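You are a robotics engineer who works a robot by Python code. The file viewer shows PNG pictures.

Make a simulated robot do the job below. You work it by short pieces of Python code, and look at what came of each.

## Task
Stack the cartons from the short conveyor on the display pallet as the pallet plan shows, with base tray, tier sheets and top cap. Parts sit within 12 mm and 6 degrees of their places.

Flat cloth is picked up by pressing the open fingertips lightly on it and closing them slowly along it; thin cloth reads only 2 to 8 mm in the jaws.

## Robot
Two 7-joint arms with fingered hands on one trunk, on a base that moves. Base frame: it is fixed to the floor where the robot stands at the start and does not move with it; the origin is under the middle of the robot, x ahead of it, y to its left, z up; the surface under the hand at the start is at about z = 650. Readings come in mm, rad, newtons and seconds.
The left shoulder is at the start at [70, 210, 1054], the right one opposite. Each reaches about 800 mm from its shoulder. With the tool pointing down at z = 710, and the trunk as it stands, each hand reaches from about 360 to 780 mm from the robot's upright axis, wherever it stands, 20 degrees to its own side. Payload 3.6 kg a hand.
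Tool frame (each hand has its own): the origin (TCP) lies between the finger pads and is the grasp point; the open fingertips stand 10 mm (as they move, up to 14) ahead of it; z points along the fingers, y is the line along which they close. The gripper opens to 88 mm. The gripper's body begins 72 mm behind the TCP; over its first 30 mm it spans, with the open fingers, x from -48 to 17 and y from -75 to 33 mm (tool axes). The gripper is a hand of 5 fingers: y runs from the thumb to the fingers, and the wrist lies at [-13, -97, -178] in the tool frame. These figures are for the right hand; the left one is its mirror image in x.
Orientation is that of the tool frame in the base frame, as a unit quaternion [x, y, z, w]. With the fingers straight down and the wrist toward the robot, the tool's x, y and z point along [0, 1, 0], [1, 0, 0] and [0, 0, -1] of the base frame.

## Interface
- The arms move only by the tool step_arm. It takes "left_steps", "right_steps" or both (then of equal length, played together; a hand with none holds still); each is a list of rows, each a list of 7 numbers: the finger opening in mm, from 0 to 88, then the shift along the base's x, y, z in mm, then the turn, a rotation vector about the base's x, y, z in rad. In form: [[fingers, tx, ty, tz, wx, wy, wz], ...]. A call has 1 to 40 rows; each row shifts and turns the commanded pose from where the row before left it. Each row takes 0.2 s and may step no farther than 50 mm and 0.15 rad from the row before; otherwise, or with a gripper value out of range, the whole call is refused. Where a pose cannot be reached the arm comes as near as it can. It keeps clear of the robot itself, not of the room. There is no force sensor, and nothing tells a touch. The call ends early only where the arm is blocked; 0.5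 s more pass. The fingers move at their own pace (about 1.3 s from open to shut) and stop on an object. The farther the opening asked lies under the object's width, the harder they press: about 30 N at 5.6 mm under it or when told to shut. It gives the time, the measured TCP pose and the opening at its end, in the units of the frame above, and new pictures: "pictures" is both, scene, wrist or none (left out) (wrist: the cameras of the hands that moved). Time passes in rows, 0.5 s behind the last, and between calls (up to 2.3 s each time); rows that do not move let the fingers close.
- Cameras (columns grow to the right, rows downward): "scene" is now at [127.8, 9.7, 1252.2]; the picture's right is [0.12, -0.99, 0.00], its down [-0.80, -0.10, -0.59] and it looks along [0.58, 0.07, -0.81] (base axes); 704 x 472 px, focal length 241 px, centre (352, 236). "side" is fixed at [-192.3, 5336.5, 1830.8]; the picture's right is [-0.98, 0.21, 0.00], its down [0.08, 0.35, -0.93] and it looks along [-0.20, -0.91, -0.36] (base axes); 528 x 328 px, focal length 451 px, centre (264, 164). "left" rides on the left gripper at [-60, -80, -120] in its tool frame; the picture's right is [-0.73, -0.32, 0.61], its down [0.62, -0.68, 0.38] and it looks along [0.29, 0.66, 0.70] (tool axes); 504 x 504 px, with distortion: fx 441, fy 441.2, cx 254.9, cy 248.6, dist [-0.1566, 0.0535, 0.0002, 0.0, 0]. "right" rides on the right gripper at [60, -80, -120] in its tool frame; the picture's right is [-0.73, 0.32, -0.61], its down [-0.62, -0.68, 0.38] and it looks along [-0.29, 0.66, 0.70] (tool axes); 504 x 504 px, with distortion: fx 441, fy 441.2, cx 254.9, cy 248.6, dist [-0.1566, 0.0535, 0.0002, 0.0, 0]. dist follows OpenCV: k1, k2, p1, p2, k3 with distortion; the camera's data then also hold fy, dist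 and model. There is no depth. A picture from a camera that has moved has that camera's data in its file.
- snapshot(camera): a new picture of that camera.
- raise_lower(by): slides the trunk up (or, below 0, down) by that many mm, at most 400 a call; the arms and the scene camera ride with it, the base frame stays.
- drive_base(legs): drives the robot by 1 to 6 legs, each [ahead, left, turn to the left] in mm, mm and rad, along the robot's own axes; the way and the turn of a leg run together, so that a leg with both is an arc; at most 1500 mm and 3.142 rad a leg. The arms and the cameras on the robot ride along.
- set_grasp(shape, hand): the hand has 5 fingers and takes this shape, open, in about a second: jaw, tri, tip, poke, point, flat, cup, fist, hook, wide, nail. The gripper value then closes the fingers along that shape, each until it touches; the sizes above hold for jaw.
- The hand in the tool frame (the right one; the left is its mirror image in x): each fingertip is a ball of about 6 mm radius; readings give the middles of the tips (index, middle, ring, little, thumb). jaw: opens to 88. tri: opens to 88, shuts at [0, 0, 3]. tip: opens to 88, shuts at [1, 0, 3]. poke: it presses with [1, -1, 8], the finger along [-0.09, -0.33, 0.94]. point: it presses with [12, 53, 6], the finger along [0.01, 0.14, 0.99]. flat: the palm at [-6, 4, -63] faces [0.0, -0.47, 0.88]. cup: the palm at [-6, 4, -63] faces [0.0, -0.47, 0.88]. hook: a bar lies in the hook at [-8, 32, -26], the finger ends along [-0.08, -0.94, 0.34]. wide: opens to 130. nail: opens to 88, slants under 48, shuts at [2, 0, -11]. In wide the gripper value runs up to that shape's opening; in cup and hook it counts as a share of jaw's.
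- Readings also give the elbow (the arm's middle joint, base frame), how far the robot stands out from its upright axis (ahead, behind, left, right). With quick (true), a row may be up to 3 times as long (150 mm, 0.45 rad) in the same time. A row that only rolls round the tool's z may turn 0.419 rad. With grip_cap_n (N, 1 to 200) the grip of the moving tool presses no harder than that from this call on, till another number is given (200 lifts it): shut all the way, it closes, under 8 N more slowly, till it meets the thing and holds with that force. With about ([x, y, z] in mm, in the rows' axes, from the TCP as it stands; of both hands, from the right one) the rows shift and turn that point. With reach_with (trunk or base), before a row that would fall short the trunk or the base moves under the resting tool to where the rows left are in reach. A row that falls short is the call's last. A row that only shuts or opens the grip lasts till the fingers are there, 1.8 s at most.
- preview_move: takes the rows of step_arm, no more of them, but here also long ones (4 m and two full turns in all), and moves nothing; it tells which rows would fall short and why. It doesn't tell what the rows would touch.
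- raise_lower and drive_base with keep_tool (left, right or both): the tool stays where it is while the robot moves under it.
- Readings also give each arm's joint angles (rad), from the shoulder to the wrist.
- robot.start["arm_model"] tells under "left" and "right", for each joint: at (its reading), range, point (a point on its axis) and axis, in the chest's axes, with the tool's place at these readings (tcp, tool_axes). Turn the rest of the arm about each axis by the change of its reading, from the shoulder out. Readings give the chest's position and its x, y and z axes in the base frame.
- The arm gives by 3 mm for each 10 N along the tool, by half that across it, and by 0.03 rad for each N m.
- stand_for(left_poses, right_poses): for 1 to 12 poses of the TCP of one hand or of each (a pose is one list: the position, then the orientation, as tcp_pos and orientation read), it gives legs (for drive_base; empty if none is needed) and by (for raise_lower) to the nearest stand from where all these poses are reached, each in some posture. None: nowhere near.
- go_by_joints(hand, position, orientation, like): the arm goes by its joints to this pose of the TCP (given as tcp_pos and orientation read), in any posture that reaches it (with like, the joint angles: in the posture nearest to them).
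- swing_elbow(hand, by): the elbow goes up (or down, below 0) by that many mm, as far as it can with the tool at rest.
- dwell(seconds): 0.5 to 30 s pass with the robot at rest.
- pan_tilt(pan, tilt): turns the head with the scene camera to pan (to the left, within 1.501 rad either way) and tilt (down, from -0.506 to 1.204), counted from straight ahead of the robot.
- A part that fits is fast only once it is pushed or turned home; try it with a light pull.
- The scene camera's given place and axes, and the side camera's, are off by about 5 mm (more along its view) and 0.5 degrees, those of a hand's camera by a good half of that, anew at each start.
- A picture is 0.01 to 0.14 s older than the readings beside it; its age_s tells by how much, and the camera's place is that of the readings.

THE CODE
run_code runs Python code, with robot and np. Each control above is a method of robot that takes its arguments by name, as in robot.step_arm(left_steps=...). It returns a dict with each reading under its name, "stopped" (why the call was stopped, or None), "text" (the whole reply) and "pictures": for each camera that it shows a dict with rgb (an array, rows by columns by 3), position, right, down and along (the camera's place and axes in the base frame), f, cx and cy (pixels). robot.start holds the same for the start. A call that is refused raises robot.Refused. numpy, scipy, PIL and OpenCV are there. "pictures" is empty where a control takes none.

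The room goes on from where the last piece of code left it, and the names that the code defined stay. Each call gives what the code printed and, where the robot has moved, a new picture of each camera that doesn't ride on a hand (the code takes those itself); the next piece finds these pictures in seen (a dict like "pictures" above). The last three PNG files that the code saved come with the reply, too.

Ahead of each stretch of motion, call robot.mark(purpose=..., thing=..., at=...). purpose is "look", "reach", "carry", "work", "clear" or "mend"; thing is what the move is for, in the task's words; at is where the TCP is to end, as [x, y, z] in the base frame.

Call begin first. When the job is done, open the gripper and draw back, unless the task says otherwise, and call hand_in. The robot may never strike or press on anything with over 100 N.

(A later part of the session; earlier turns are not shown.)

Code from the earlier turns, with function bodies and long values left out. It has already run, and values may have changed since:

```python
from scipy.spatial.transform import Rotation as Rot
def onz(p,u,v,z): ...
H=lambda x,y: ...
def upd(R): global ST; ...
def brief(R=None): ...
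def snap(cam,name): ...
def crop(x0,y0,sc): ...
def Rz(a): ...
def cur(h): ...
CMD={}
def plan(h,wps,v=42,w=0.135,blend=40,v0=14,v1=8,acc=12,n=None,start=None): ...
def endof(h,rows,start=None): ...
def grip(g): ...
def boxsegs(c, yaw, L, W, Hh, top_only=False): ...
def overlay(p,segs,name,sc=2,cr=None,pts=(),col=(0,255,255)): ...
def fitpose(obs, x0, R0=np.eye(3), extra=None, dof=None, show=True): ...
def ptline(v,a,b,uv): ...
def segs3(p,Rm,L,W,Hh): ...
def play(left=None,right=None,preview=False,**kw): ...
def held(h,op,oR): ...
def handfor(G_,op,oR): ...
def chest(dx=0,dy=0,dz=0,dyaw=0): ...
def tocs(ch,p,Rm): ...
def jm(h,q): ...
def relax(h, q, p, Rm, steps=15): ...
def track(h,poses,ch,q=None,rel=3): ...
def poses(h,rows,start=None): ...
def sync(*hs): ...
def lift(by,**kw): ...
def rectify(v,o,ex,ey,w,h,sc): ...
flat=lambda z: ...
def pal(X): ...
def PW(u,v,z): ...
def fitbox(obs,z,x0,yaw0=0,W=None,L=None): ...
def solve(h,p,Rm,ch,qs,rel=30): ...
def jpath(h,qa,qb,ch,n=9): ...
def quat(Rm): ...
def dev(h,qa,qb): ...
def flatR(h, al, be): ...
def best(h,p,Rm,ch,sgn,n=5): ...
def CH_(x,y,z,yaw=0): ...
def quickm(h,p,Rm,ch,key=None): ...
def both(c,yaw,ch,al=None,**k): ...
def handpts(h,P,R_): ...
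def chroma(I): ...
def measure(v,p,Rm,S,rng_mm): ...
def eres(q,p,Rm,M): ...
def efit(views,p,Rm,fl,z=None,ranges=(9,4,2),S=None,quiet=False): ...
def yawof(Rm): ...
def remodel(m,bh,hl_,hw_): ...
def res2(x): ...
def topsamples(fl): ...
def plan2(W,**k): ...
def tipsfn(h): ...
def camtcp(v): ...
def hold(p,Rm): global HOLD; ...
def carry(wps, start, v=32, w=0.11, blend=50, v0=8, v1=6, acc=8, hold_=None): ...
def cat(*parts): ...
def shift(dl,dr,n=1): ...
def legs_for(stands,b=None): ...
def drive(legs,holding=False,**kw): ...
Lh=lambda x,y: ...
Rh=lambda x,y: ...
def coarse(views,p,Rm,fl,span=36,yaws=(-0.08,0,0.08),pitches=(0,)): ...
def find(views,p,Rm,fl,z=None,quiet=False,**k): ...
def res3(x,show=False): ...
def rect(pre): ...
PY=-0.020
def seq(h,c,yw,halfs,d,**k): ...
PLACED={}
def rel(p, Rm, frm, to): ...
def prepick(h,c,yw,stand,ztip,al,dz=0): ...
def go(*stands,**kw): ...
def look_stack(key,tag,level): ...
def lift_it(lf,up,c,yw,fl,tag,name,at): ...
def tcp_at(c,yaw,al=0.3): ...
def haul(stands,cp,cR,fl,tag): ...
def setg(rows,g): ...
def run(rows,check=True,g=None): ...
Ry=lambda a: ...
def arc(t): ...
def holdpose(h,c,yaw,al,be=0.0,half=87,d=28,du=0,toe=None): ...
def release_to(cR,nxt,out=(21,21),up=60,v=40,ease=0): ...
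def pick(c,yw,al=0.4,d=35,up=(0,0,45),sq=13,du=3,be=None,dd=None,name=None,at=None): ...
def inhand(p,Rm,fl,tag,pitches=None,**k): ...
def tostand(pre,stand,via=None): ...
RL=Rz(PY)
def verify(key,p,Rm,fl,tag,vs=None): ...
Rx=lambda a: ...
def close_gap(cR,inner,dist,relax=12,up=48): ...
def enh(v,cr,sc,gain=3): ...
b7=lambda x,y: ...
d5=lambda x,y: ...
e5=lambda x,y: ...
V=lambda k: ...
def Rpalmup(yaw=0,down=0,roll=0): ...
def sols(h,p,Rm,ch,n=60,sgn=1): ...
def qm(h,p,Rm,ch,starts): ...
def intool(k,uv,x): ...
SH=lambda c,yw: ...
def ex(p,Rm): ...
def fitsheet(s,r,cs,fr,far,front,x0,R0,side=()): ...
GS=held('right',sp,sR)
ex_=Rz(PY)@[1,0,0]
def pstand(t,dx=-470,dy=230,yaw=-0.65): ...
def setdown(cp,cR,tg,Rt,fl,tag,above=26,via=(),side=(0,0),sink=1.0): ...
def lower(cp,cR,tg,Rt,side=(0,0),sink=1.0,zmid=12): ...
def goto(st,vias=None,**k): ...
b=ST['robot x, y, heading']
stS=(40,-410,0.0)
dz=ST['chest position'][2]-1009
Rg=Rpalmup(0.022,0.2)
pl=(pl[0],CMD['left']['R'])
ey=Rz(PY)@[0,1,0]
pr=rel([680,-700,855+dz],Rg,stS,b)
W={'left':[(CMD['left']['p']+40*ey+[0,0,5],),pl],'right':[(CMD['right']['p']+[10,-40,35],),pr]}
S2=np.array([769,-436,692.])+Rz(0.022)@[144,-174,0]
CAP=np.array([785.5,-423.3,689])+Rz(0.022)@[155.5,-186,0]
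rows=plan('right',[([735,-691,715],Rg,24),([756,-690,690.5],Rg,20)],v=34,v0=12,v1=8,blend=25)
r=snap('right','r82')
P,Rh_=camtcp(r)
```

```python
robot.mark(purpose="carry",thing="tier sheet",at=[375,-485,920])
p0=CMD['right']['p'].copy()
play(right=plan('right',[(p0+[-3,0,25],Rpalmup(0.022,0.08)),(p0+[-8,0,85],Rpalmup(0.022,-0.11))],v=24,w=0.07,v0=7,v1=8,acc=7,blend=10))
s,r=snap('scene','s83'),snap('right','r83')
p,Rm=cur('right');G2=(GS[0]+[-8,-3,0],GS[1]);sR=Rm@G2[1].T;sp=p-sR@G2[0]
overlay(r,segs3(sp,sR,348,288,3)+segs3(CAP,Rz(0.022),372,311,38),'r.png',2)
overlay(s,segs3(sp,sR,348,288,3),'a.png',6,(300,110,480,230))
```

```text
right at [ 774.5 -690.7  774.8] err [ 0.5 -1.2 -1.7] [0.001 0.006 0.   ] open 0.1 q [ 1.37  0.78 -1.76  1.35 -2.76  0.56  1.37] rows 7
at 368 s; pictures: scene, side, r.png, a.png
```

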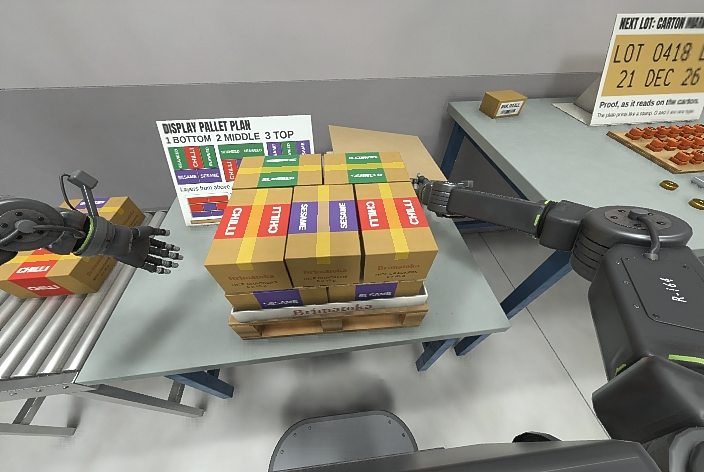

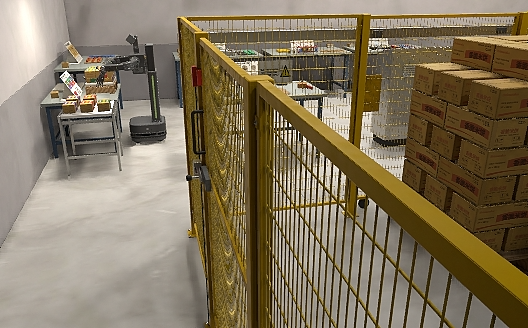

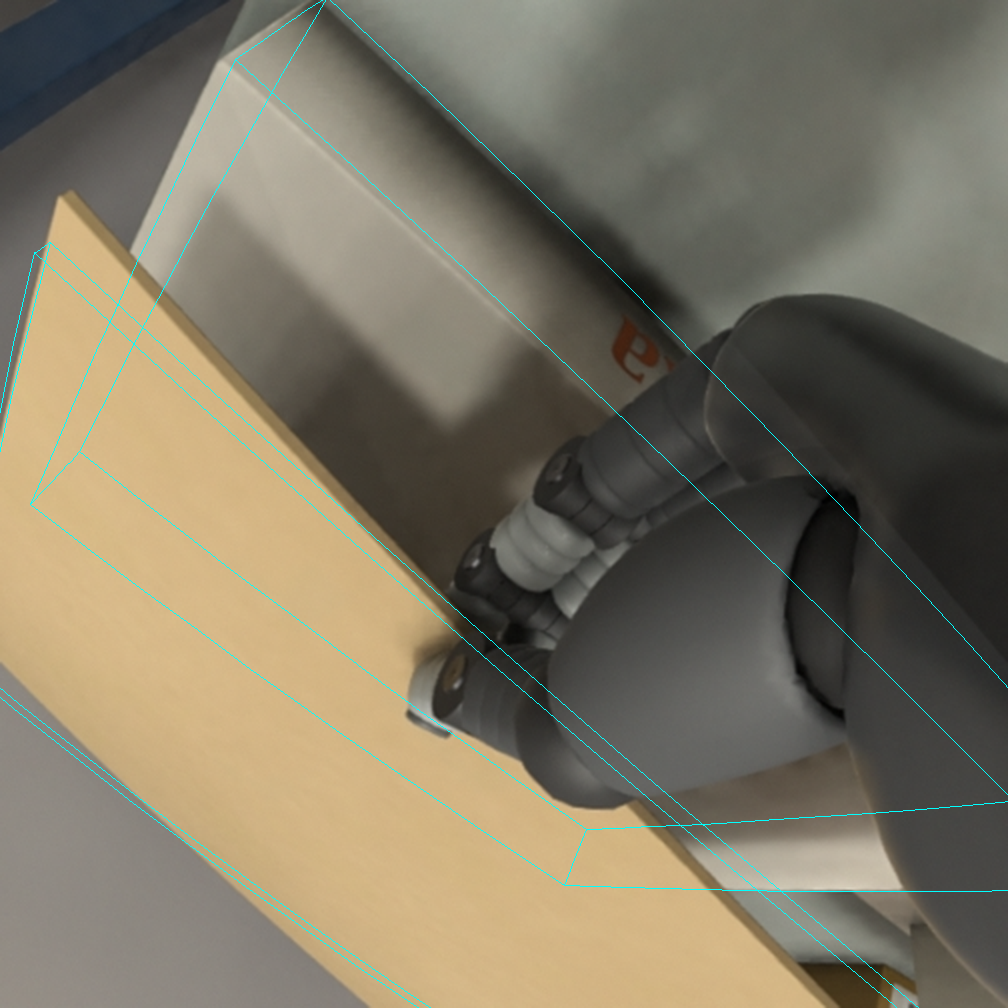

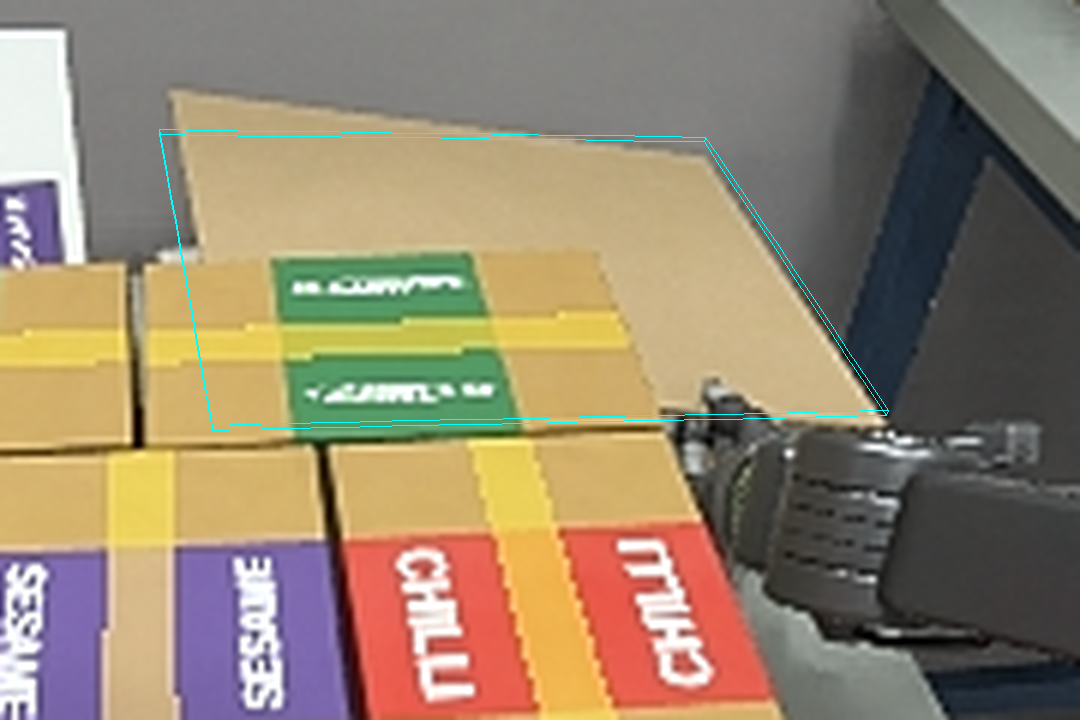

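```python
cr=crop(300,110,6)
sp,sR=fitsheet(s,r,[((144,174,0),cr(169,90)),((144,-174,0),cr(708,158)),((-144,-174,0),cr(887,423))],H(59,198),[H(0,662),H(368,1005)],[H(620,806),H(815,1005)],sp,sR,side=[H(0,440)])
G2=held('right',sp,sR);print(G2[0].round(1),G2[1].round(3),ST['right_fingertips'])
overlay(r,segs3(sp,sR,348,288,3),'r.png',2)
pA=handfor(G2,[800,-607,1012],Rz(PY)@Ry(-0.02)@Rx(0.01))
pB=handfor(G2,[895,-607,975],Rz(0.01)@Ry(-0.03)@Rx(0.04))
rowsA=plan('right',[pB,pA],v=32,w=0.06,v0=8,v1=6,acc=8,blend=50)
t=track('right',poses('right',rowsA),chest());print(len(rowsA),t[:2],t[2][-1].round(2),pA[0],Rot.from_matrix(pA[1]@Rpalmup().T).as_euler('ZYX'))
tgt=handfor(G2,PW(-22,0,925),Rz(PY))
st0=dict(p=pA[0]+[-290,195,0],R=pA[1],g=0)
rr=plan('right',[tgt,(tgt[0]+[-35,0,0],),([344,-407,936],Rpalmup(PY,0)),([385,-407,940],)],start=st0)
t=track('right',poses('right',rr,st0),CH_(-247,-215,1009),t[2][-1]);print(t[:2],t[2][-1].round(2))
```

```text
res [ 2.3  0.   0.3 -0.3  1.   1.  -0.5  0.6 -0.8  0.9 -0.3 -0.2 -0.6]
[ 906.8 -608.6  792.3] [ 371.1 -192.9   51.3] [ 0.051 -0.007  0.184]
(-144, -174, 0) [ 772. -787.  760.]
(-144, 174, 0) [ 754. -445.  823.]
(144, 174, 0) [1042. -430.  825.]
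(144, -174, 0) [1060. -772.  761.]
[-136.5  -77.    -2.6] [[-0.029  0.097  0.995]
 [-0.983 -0.184 -0.011]
 [ 0.182 -0.978  0.101]] [[5.2, 4.0, 3.0], [-8.1, 2.1, 2.6], [-21.9, 0.3, -1.4], [-35.1, 1.0, -10.8], [2.2, -6.3, 2.1]]
13 (np.float64(0.0), np.float64(0.12)) [ 1.97  1.03 -1.83  2.01 -2.37  1.16  1.14] [ 662.09  -681.196 1005.878] [-0.032 -0.121 -0.173]
(np.float64(0.0), np.float64(0.26)) [ 1.96  0.79 -1.98  1.93 -2.29  1.06  1.43]
at 368 s; pictures: r.png
```

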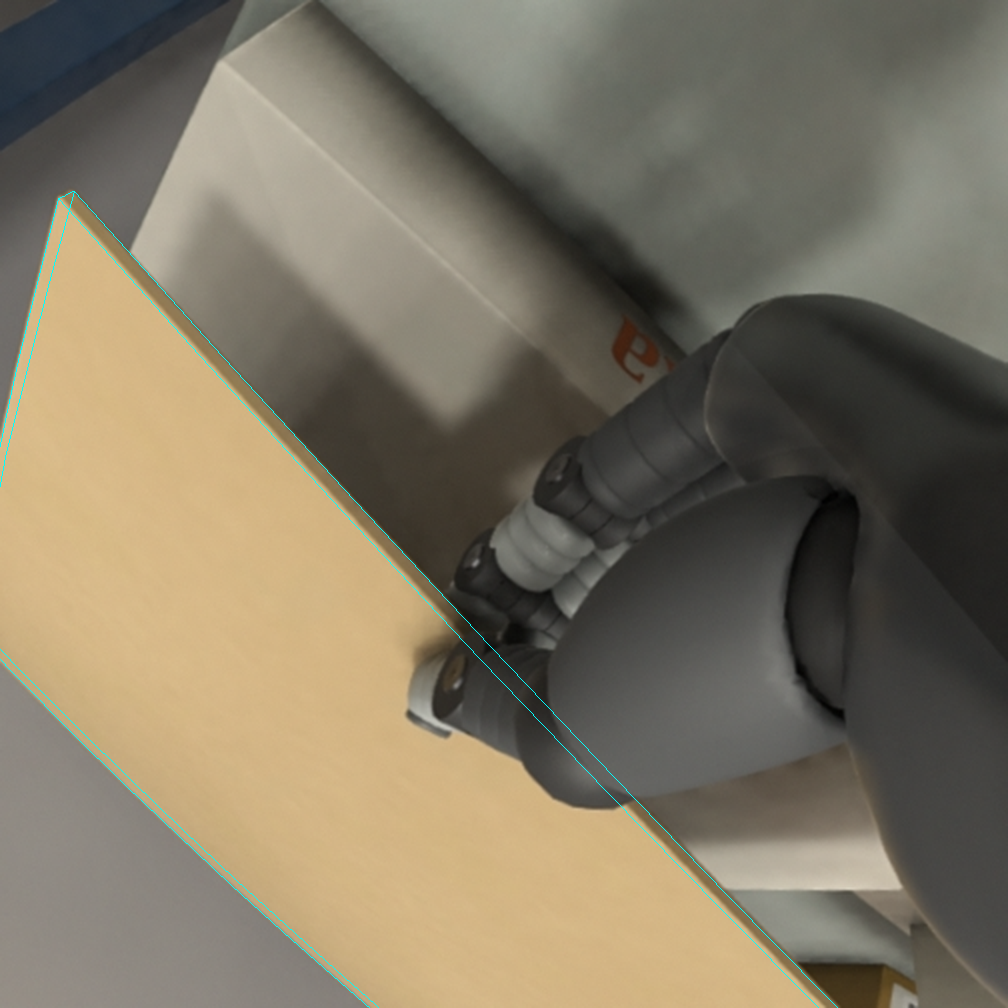

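```python
play(right=rowsA)
s,r=snap('scene','s84'),snap('right','r84')
p,Rm=cur('right');sR=Rm@G2[1].T;sp=p-sR@G2[0]
overlay(r,segs3(sp,sR,348,288,3)+segs3(CAP,Rz(0.022),372,311,38),'r.png',2)
overlay(s,segs3(sp,sR,348,288,3),'a.png',5,(300,30,520,170))
```

```text
right at [ 662.2 -682.1 1005.3] err [ 0.1 -0.9 -0.6] [ 0.003 -0.     0.001] open 0.1 q [ 1.93  1.04 -1.78  2.01 -2.37  1.18  1.12] rows 13
at 371 s; pictures: scene, side, r.png, a.png
```

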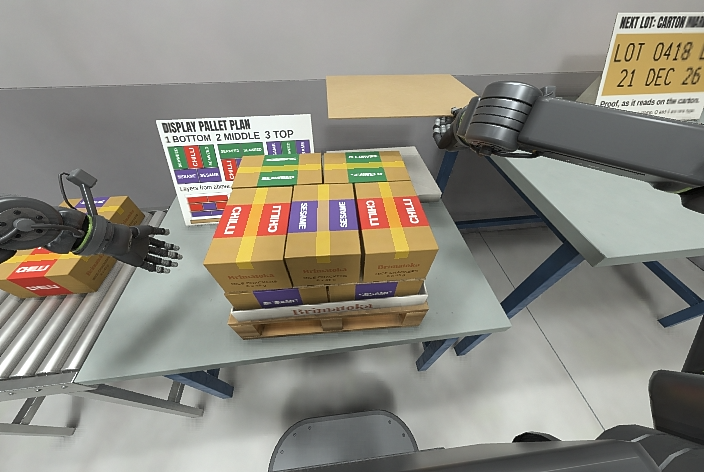

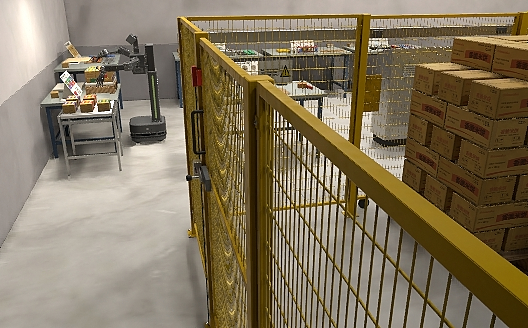

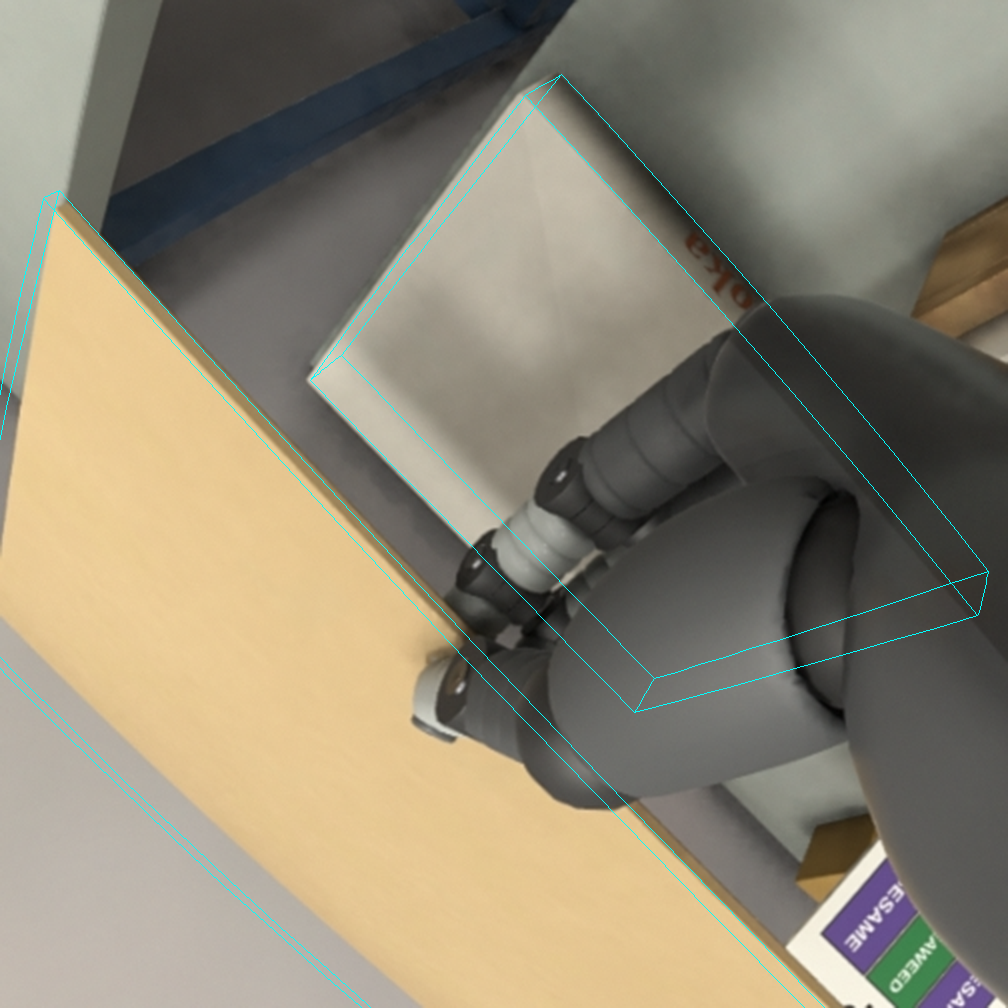

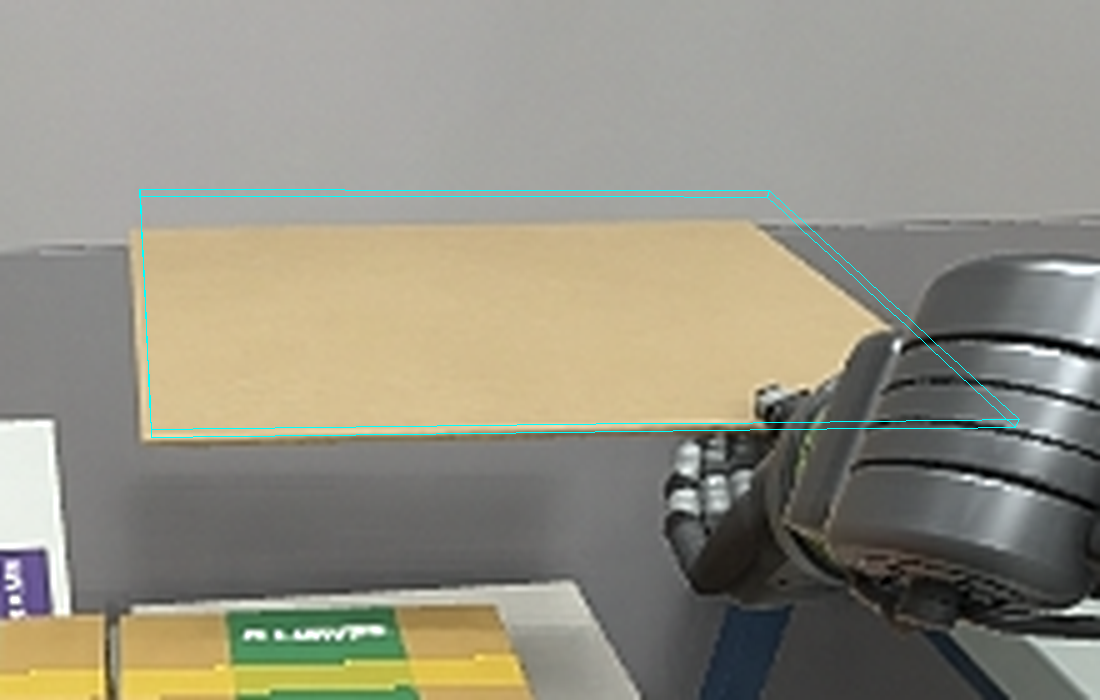

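```python
go((-258,-212,0.004),holding=True)
sync()
s,r=snap('scene','s85'),snap('right','r85')
p,Rm=cur('right');sR=Rm@G2[1].T;sp=p-sR@G2[0]
overlay(s,segs3(sp,sR,348,288,3),'a.png',5,(300,50,520,220))
overlay(r,segs3(sp,sR,348,288,3),'r.png',2)
print(ST['right_fingertips'])
```

```text
clearance 235
base [-263.2, -212.8, 0.004] t 373.3
[[5.2, 4.0, 3.0], [-9.7, 2.9, 3.2], [-22.1, -0.1, -0.2], [-35.1, 1.0, -10.8], [0.0, -5.9, 2.7]]
at 373 s; pictures: scene, side, a.png, r.png
```

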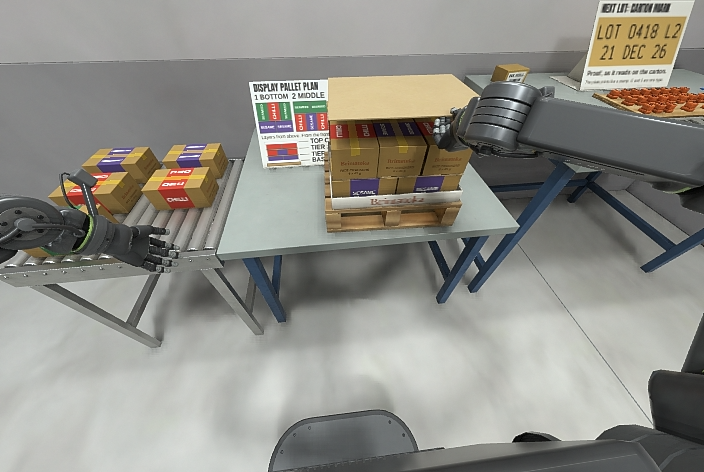

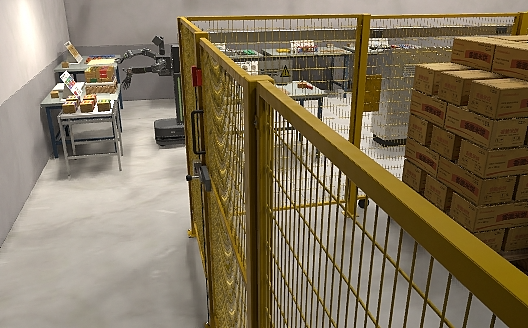

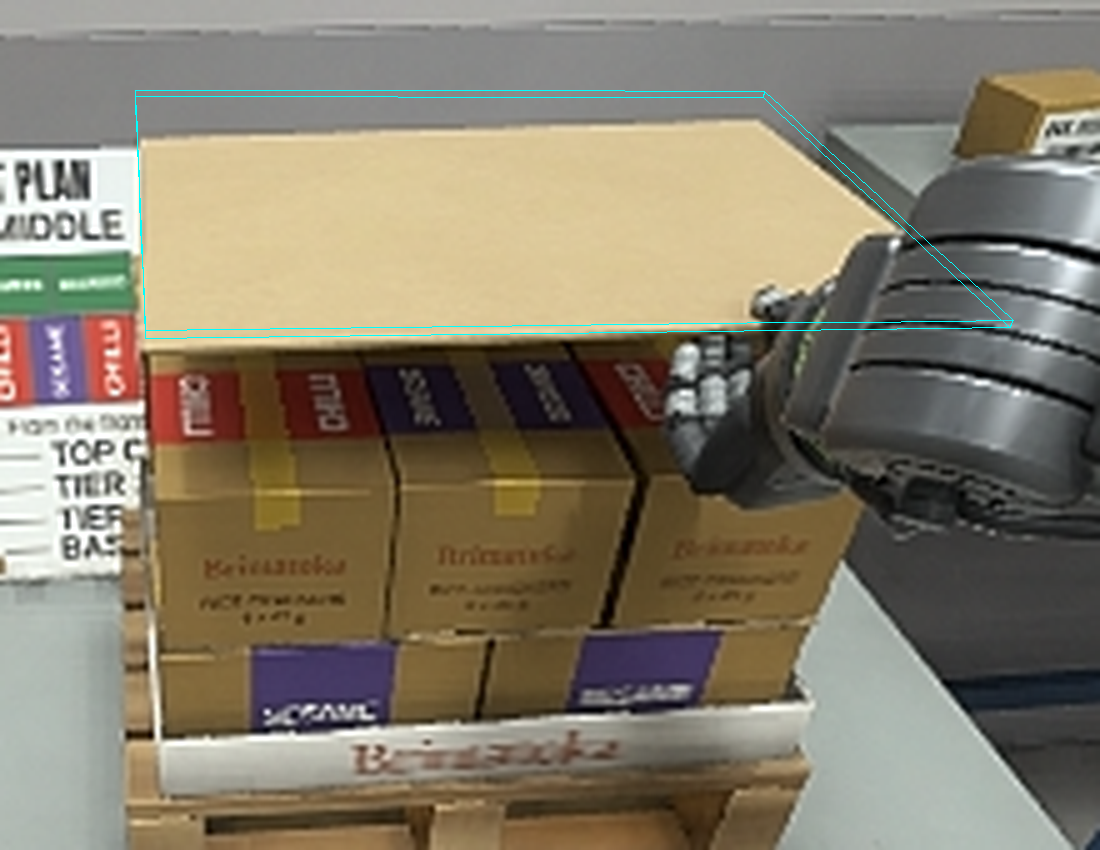

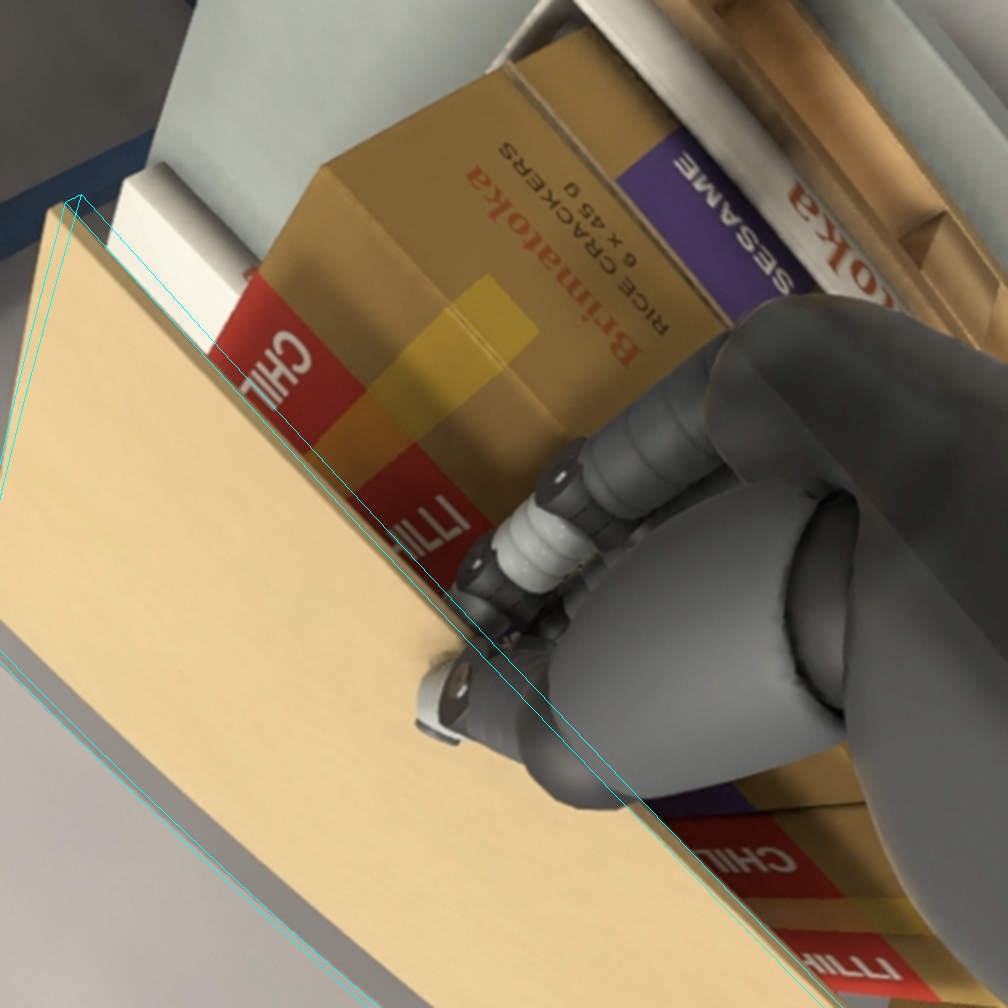

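```python
cr=crop(300,50,5)
sp,sR=fitsheet(s,r,[((144,174,0),cr(140,140)),((144,-174,0),cr(759,120)),((-144,174,0),cr(145,347))],H(48,213),[H(0,622),H(432,1005)],[H(620,806),H(828,1005)],sp,sR,side=[H(0,470)])
G2=held('right',sp,sR);print(G2[0].round(1),G2[1].round(3))
print('front right top corner',pal(onz(V('r85'),*H(326,165),921)).round(1),'front edge',pal(onz(V('r85'),*H(570,430),921)).round(1))
print('scene',[pal(onz(V('s85'),*cr(*u),921)).round(1) for u in [(157,497),(394,485),(632,476)]])
overlay(r,segs3(sp,sR,348,288,3)+segs3(PLACED['L2R'][0],PLACED['L2R'][1],172,113,85),'r.png',2)
```

```text
res [ 0.4 -1.6  1.2 -2.  -0.1 -0.6 -1.4  0.6 -1.4 -0.1 -1.4 -0.3 -2.1]
[ 497.8 -409.6 1001.5] [-41.9  -2.1 260.5] [-0.028  0.036 -0.016]
(-144, -174, 0) [ 349. -580. 1010.]
(-144, 174, 0) [ 359. -232. 1004.]
(144, 174, 0) [ 646. -240.  994.]
(144, -174, 0) [ 637. -587.  999.]
[-136.   -77.5   -3.6] [[-0.031  0.152  0.988]
 [-0.988 -0.153 -0.008]
 [ 0.15  -0.976  0.155]]
front right top corner [-144.8 -174.5  180. ] front edge [-146.3  -86.6  180. ]
scene [array([-149.1,  172.2,  180. ]), array([-145.6,   62.1,  180. ]), array([-144.9,  -51.3,  180. ])]
at 373 s; pictures: r.png
```

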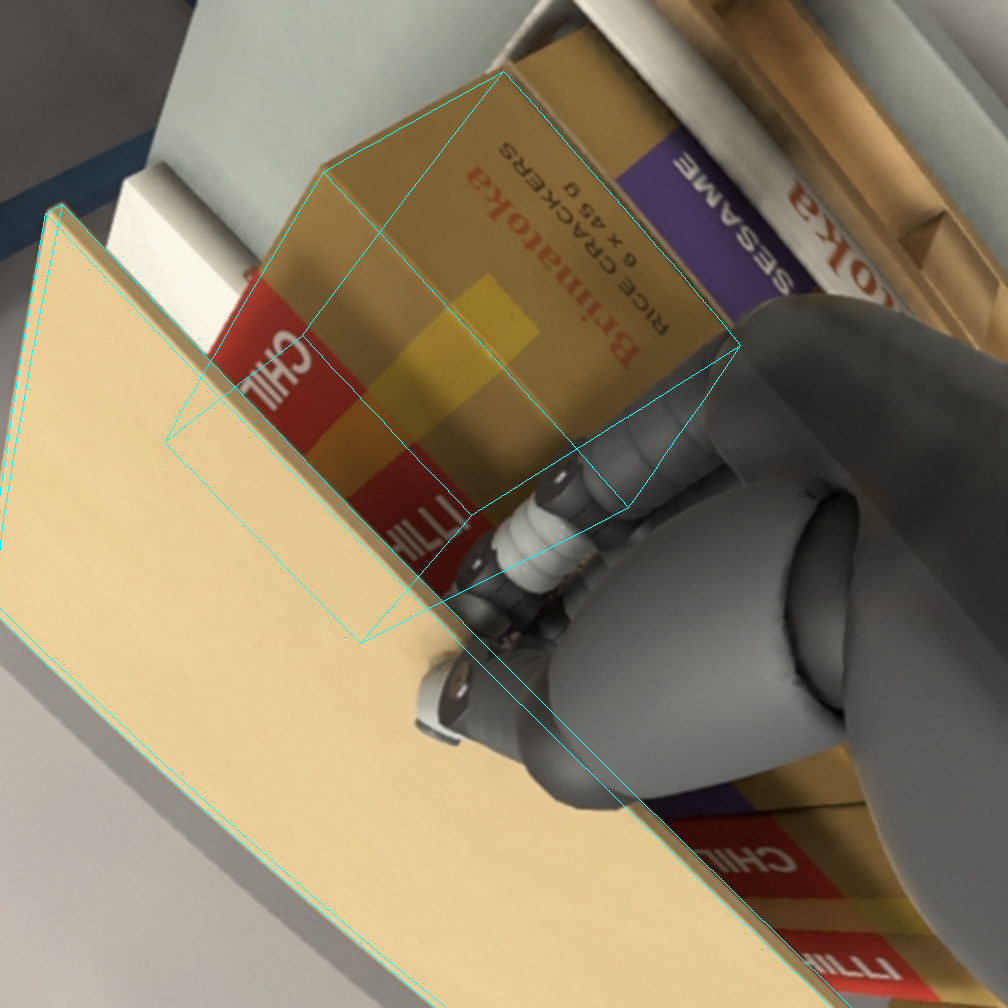

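```python
tgt=handfor(G2,PW(-27,0,924.5),Rz(PY)@Ry(0.005));mid=handfor(G2,PW(-31,0,955),Rz(PY)@Ry(0.005))
play(right=plan('right',[mid,tgt],v=26,w=0.06,v0=10,v1=5,acc=8,blend=20))
s,r=snap('scene','s86'),snap('right','r86')
p,Rm=cur('right');sR=Rm@G2[1].T;sp=p-sR@G2[0]
print(sp.round(1),pal(sp).round(1),Rot.from_matrix(sR).as_euler('ZYX').round(3))
overlay(s,segs3(sp,sR,348,288,3),'a.png',5,(300,70,520,240))
overlay(r,segs3(sp,sR,348,288,3),'r.png',2)
```

```text
right at [ 373.7 -483.4  923.7] err [-1.5 -0.9  2.1] [-0.001 -0.001  0.   ] open 0.1 q [ 1.73  1.02 -1.83  1.98 -2.64  1.07  1.3 ] rows 6
[ 511.2 -408.6  926.6] [-28.5  -0.9 185.6] [-0.02   0.004 -0.001]
at 375 s; pictures: scene, side, a.png, r.png
```

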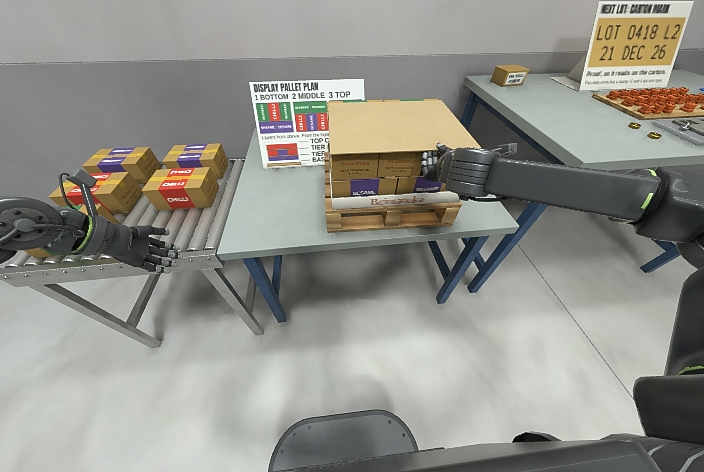

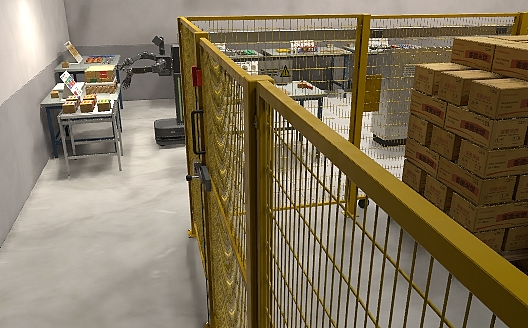

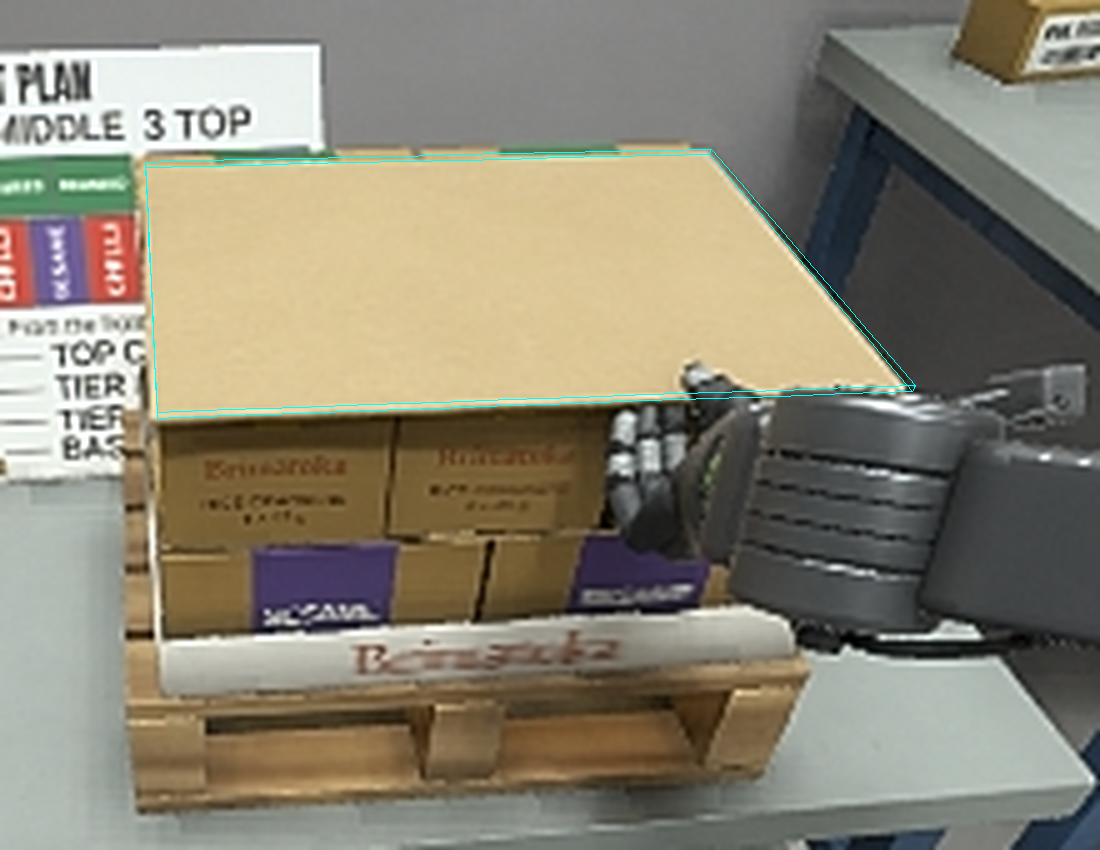

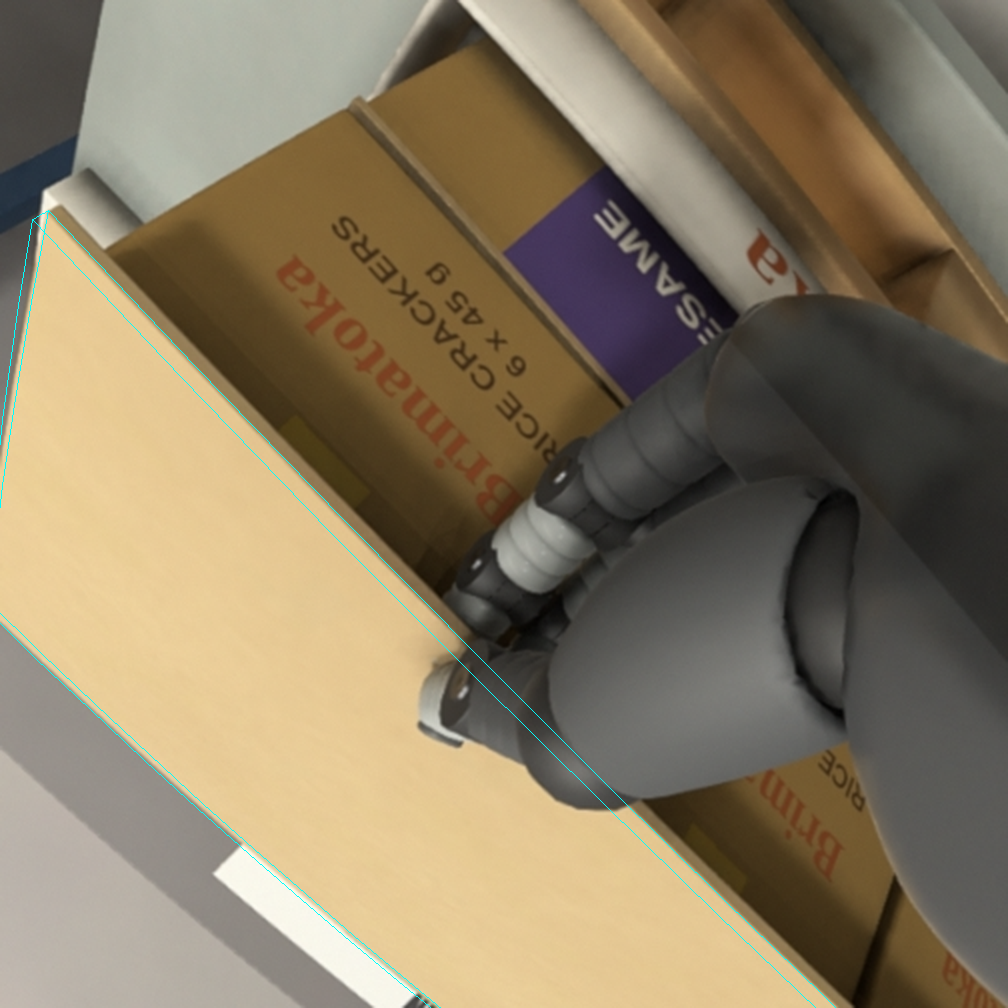

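```python
p0,R0=CMD['right']['p'].copy(),CMD['right']['R'].copy()
robot.mark(purpose="clear",thing="tier sheet",at=[float(x) for x in PW(-194,0,938)])
Rp=Rpalmup(PY,0)
r1=[[22,0,0,-1,0,0,0],[22,0,0,-1,0,0,0]]
r2=plan('right',[(p0-28*ex_+[0,0,-2],R0,22),(PW(-194,0,938),Rp,22)],start=endof('right',r1),v=26,v0=10,v1=8,blend=10)
play(right=r1+r2)
s,r=snap('scene','s87'),snap('right','r87')
P,Rh_=camtcp(r);print([pal(P+Rh_@t).round(1)+[0,0,741] for t in ST['right_fingertips']])
sp,sR=PW(-29,1,924),Rz(PY)
overlay(s,segs3(sp,sR,348,288,3),'a.png',5,(300,70,520,240))
overlay(r,segs3(sp,sR,348,288,3),'r.png',2)
```

```text
right at [ 342.7 -404.   939. ] err [-3.   0.4  1. ] [-0.002 -0.008  0.002] open 21.7 q [ 1.8   0.89 -1.76  2.06 -2.36  1.21  1.39] rows 8
[array([-194.6,   -4.1,  922.4]), array([-193.3,    9.6,  922.8]), array([-197.5,   23.1,  922.2]), array([-207.9,   37.2,  921. ]), array([-194.5,    0.8,  956.8])]
at 377 s; pictures: scene, side, a.png, r.png
```

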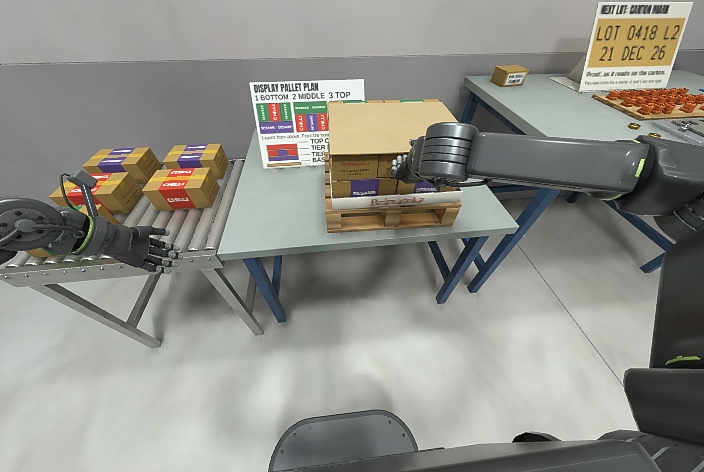

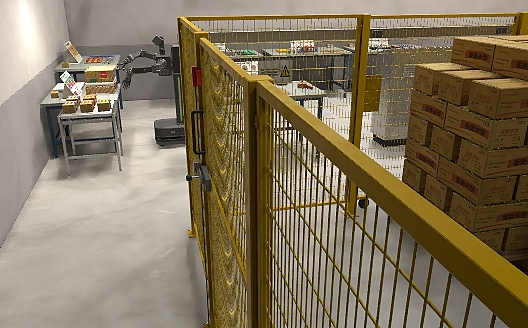

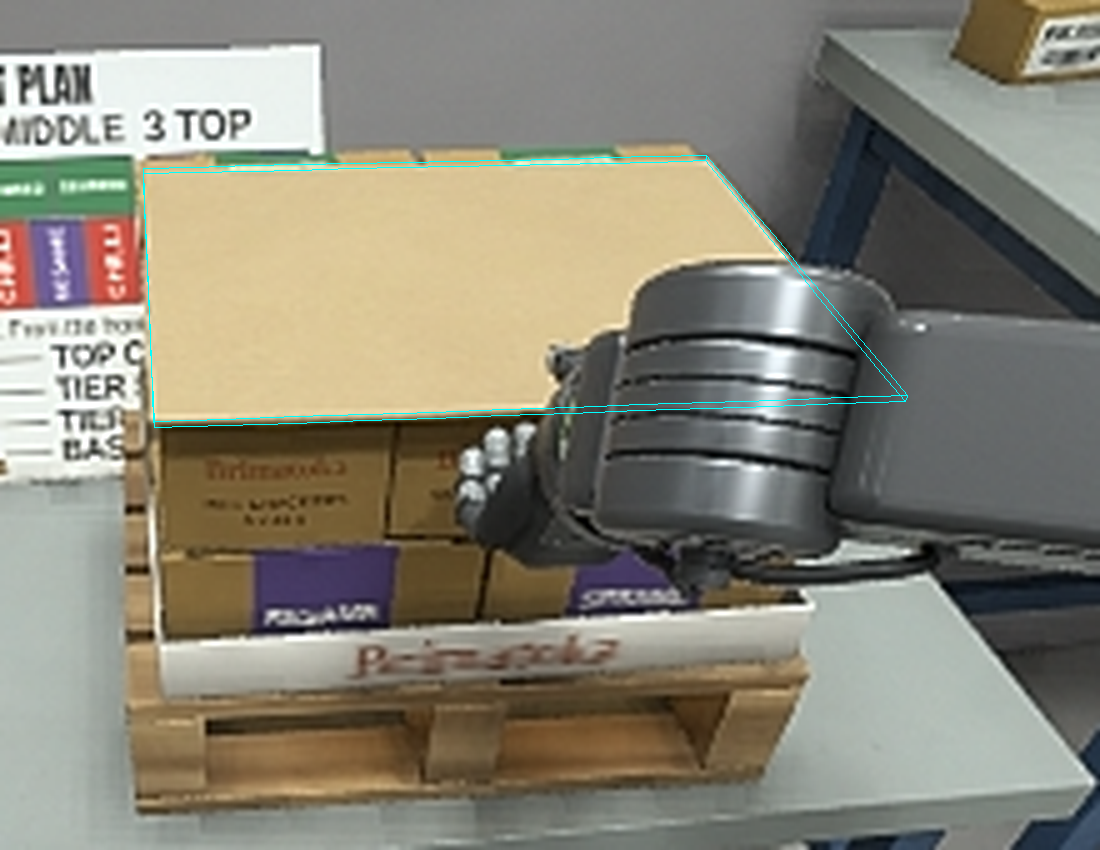

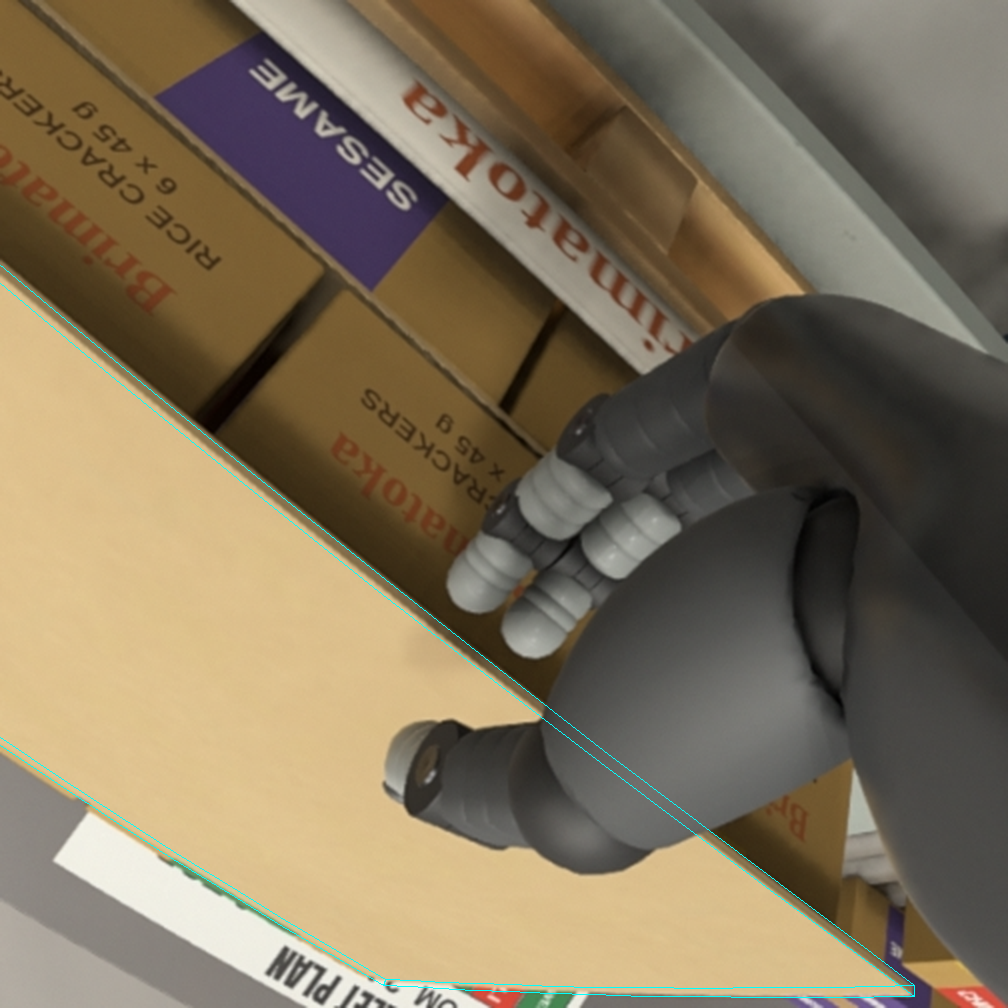

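```python
p0=CMD['right']['p'].copy()
robot.mark(purpose="work",thing="tier sheet",at=[float(x) for x in p0+43*ex_+[0,-2,2]])
rows=[[22,*map(float,d*ex_+[0,y,z]),0,0,0] for d,y,z in ((7,-2,2),(10,0,0),(11,0,0),(9,0,0),(6,0,0))]
play(right=rows)
s,r=snap('scene','s88'),snap('right','r88')
P,Rh_=camtcp(r);print([pal(P+Rh_@t).round(1)+[0,0,741] for t in ST['right_fingertips']])
sp,sR=PW(0,0,924),Rz(PY)
overlay(s,segs3(sp,sR,348,288,3),'a.png',5,(300,70,520,240))
overlay(r,segs3(sp,sR,348,288,3),'r.png',2)
```

```text
right at [ 385.3 -404.9  941. ] err [-3.4  2.4  1. ] [-0.002 -0.002  0.   ] open 21.5 q [ 1.78  0.82 -1.74  1.88 -2.33  1.13  1.3 ] rows 5
[array([-149.9,   -3.7,  924.2]), array([-148.6,   10. ,  924.7]), array([-152.8,   23.5,  924.1]), array([-163.3,   37.6,  923. ]), array([-149.8,    1.1,  958.6])]
at 378 s; pictures: scene, side, a.png, r.png
```

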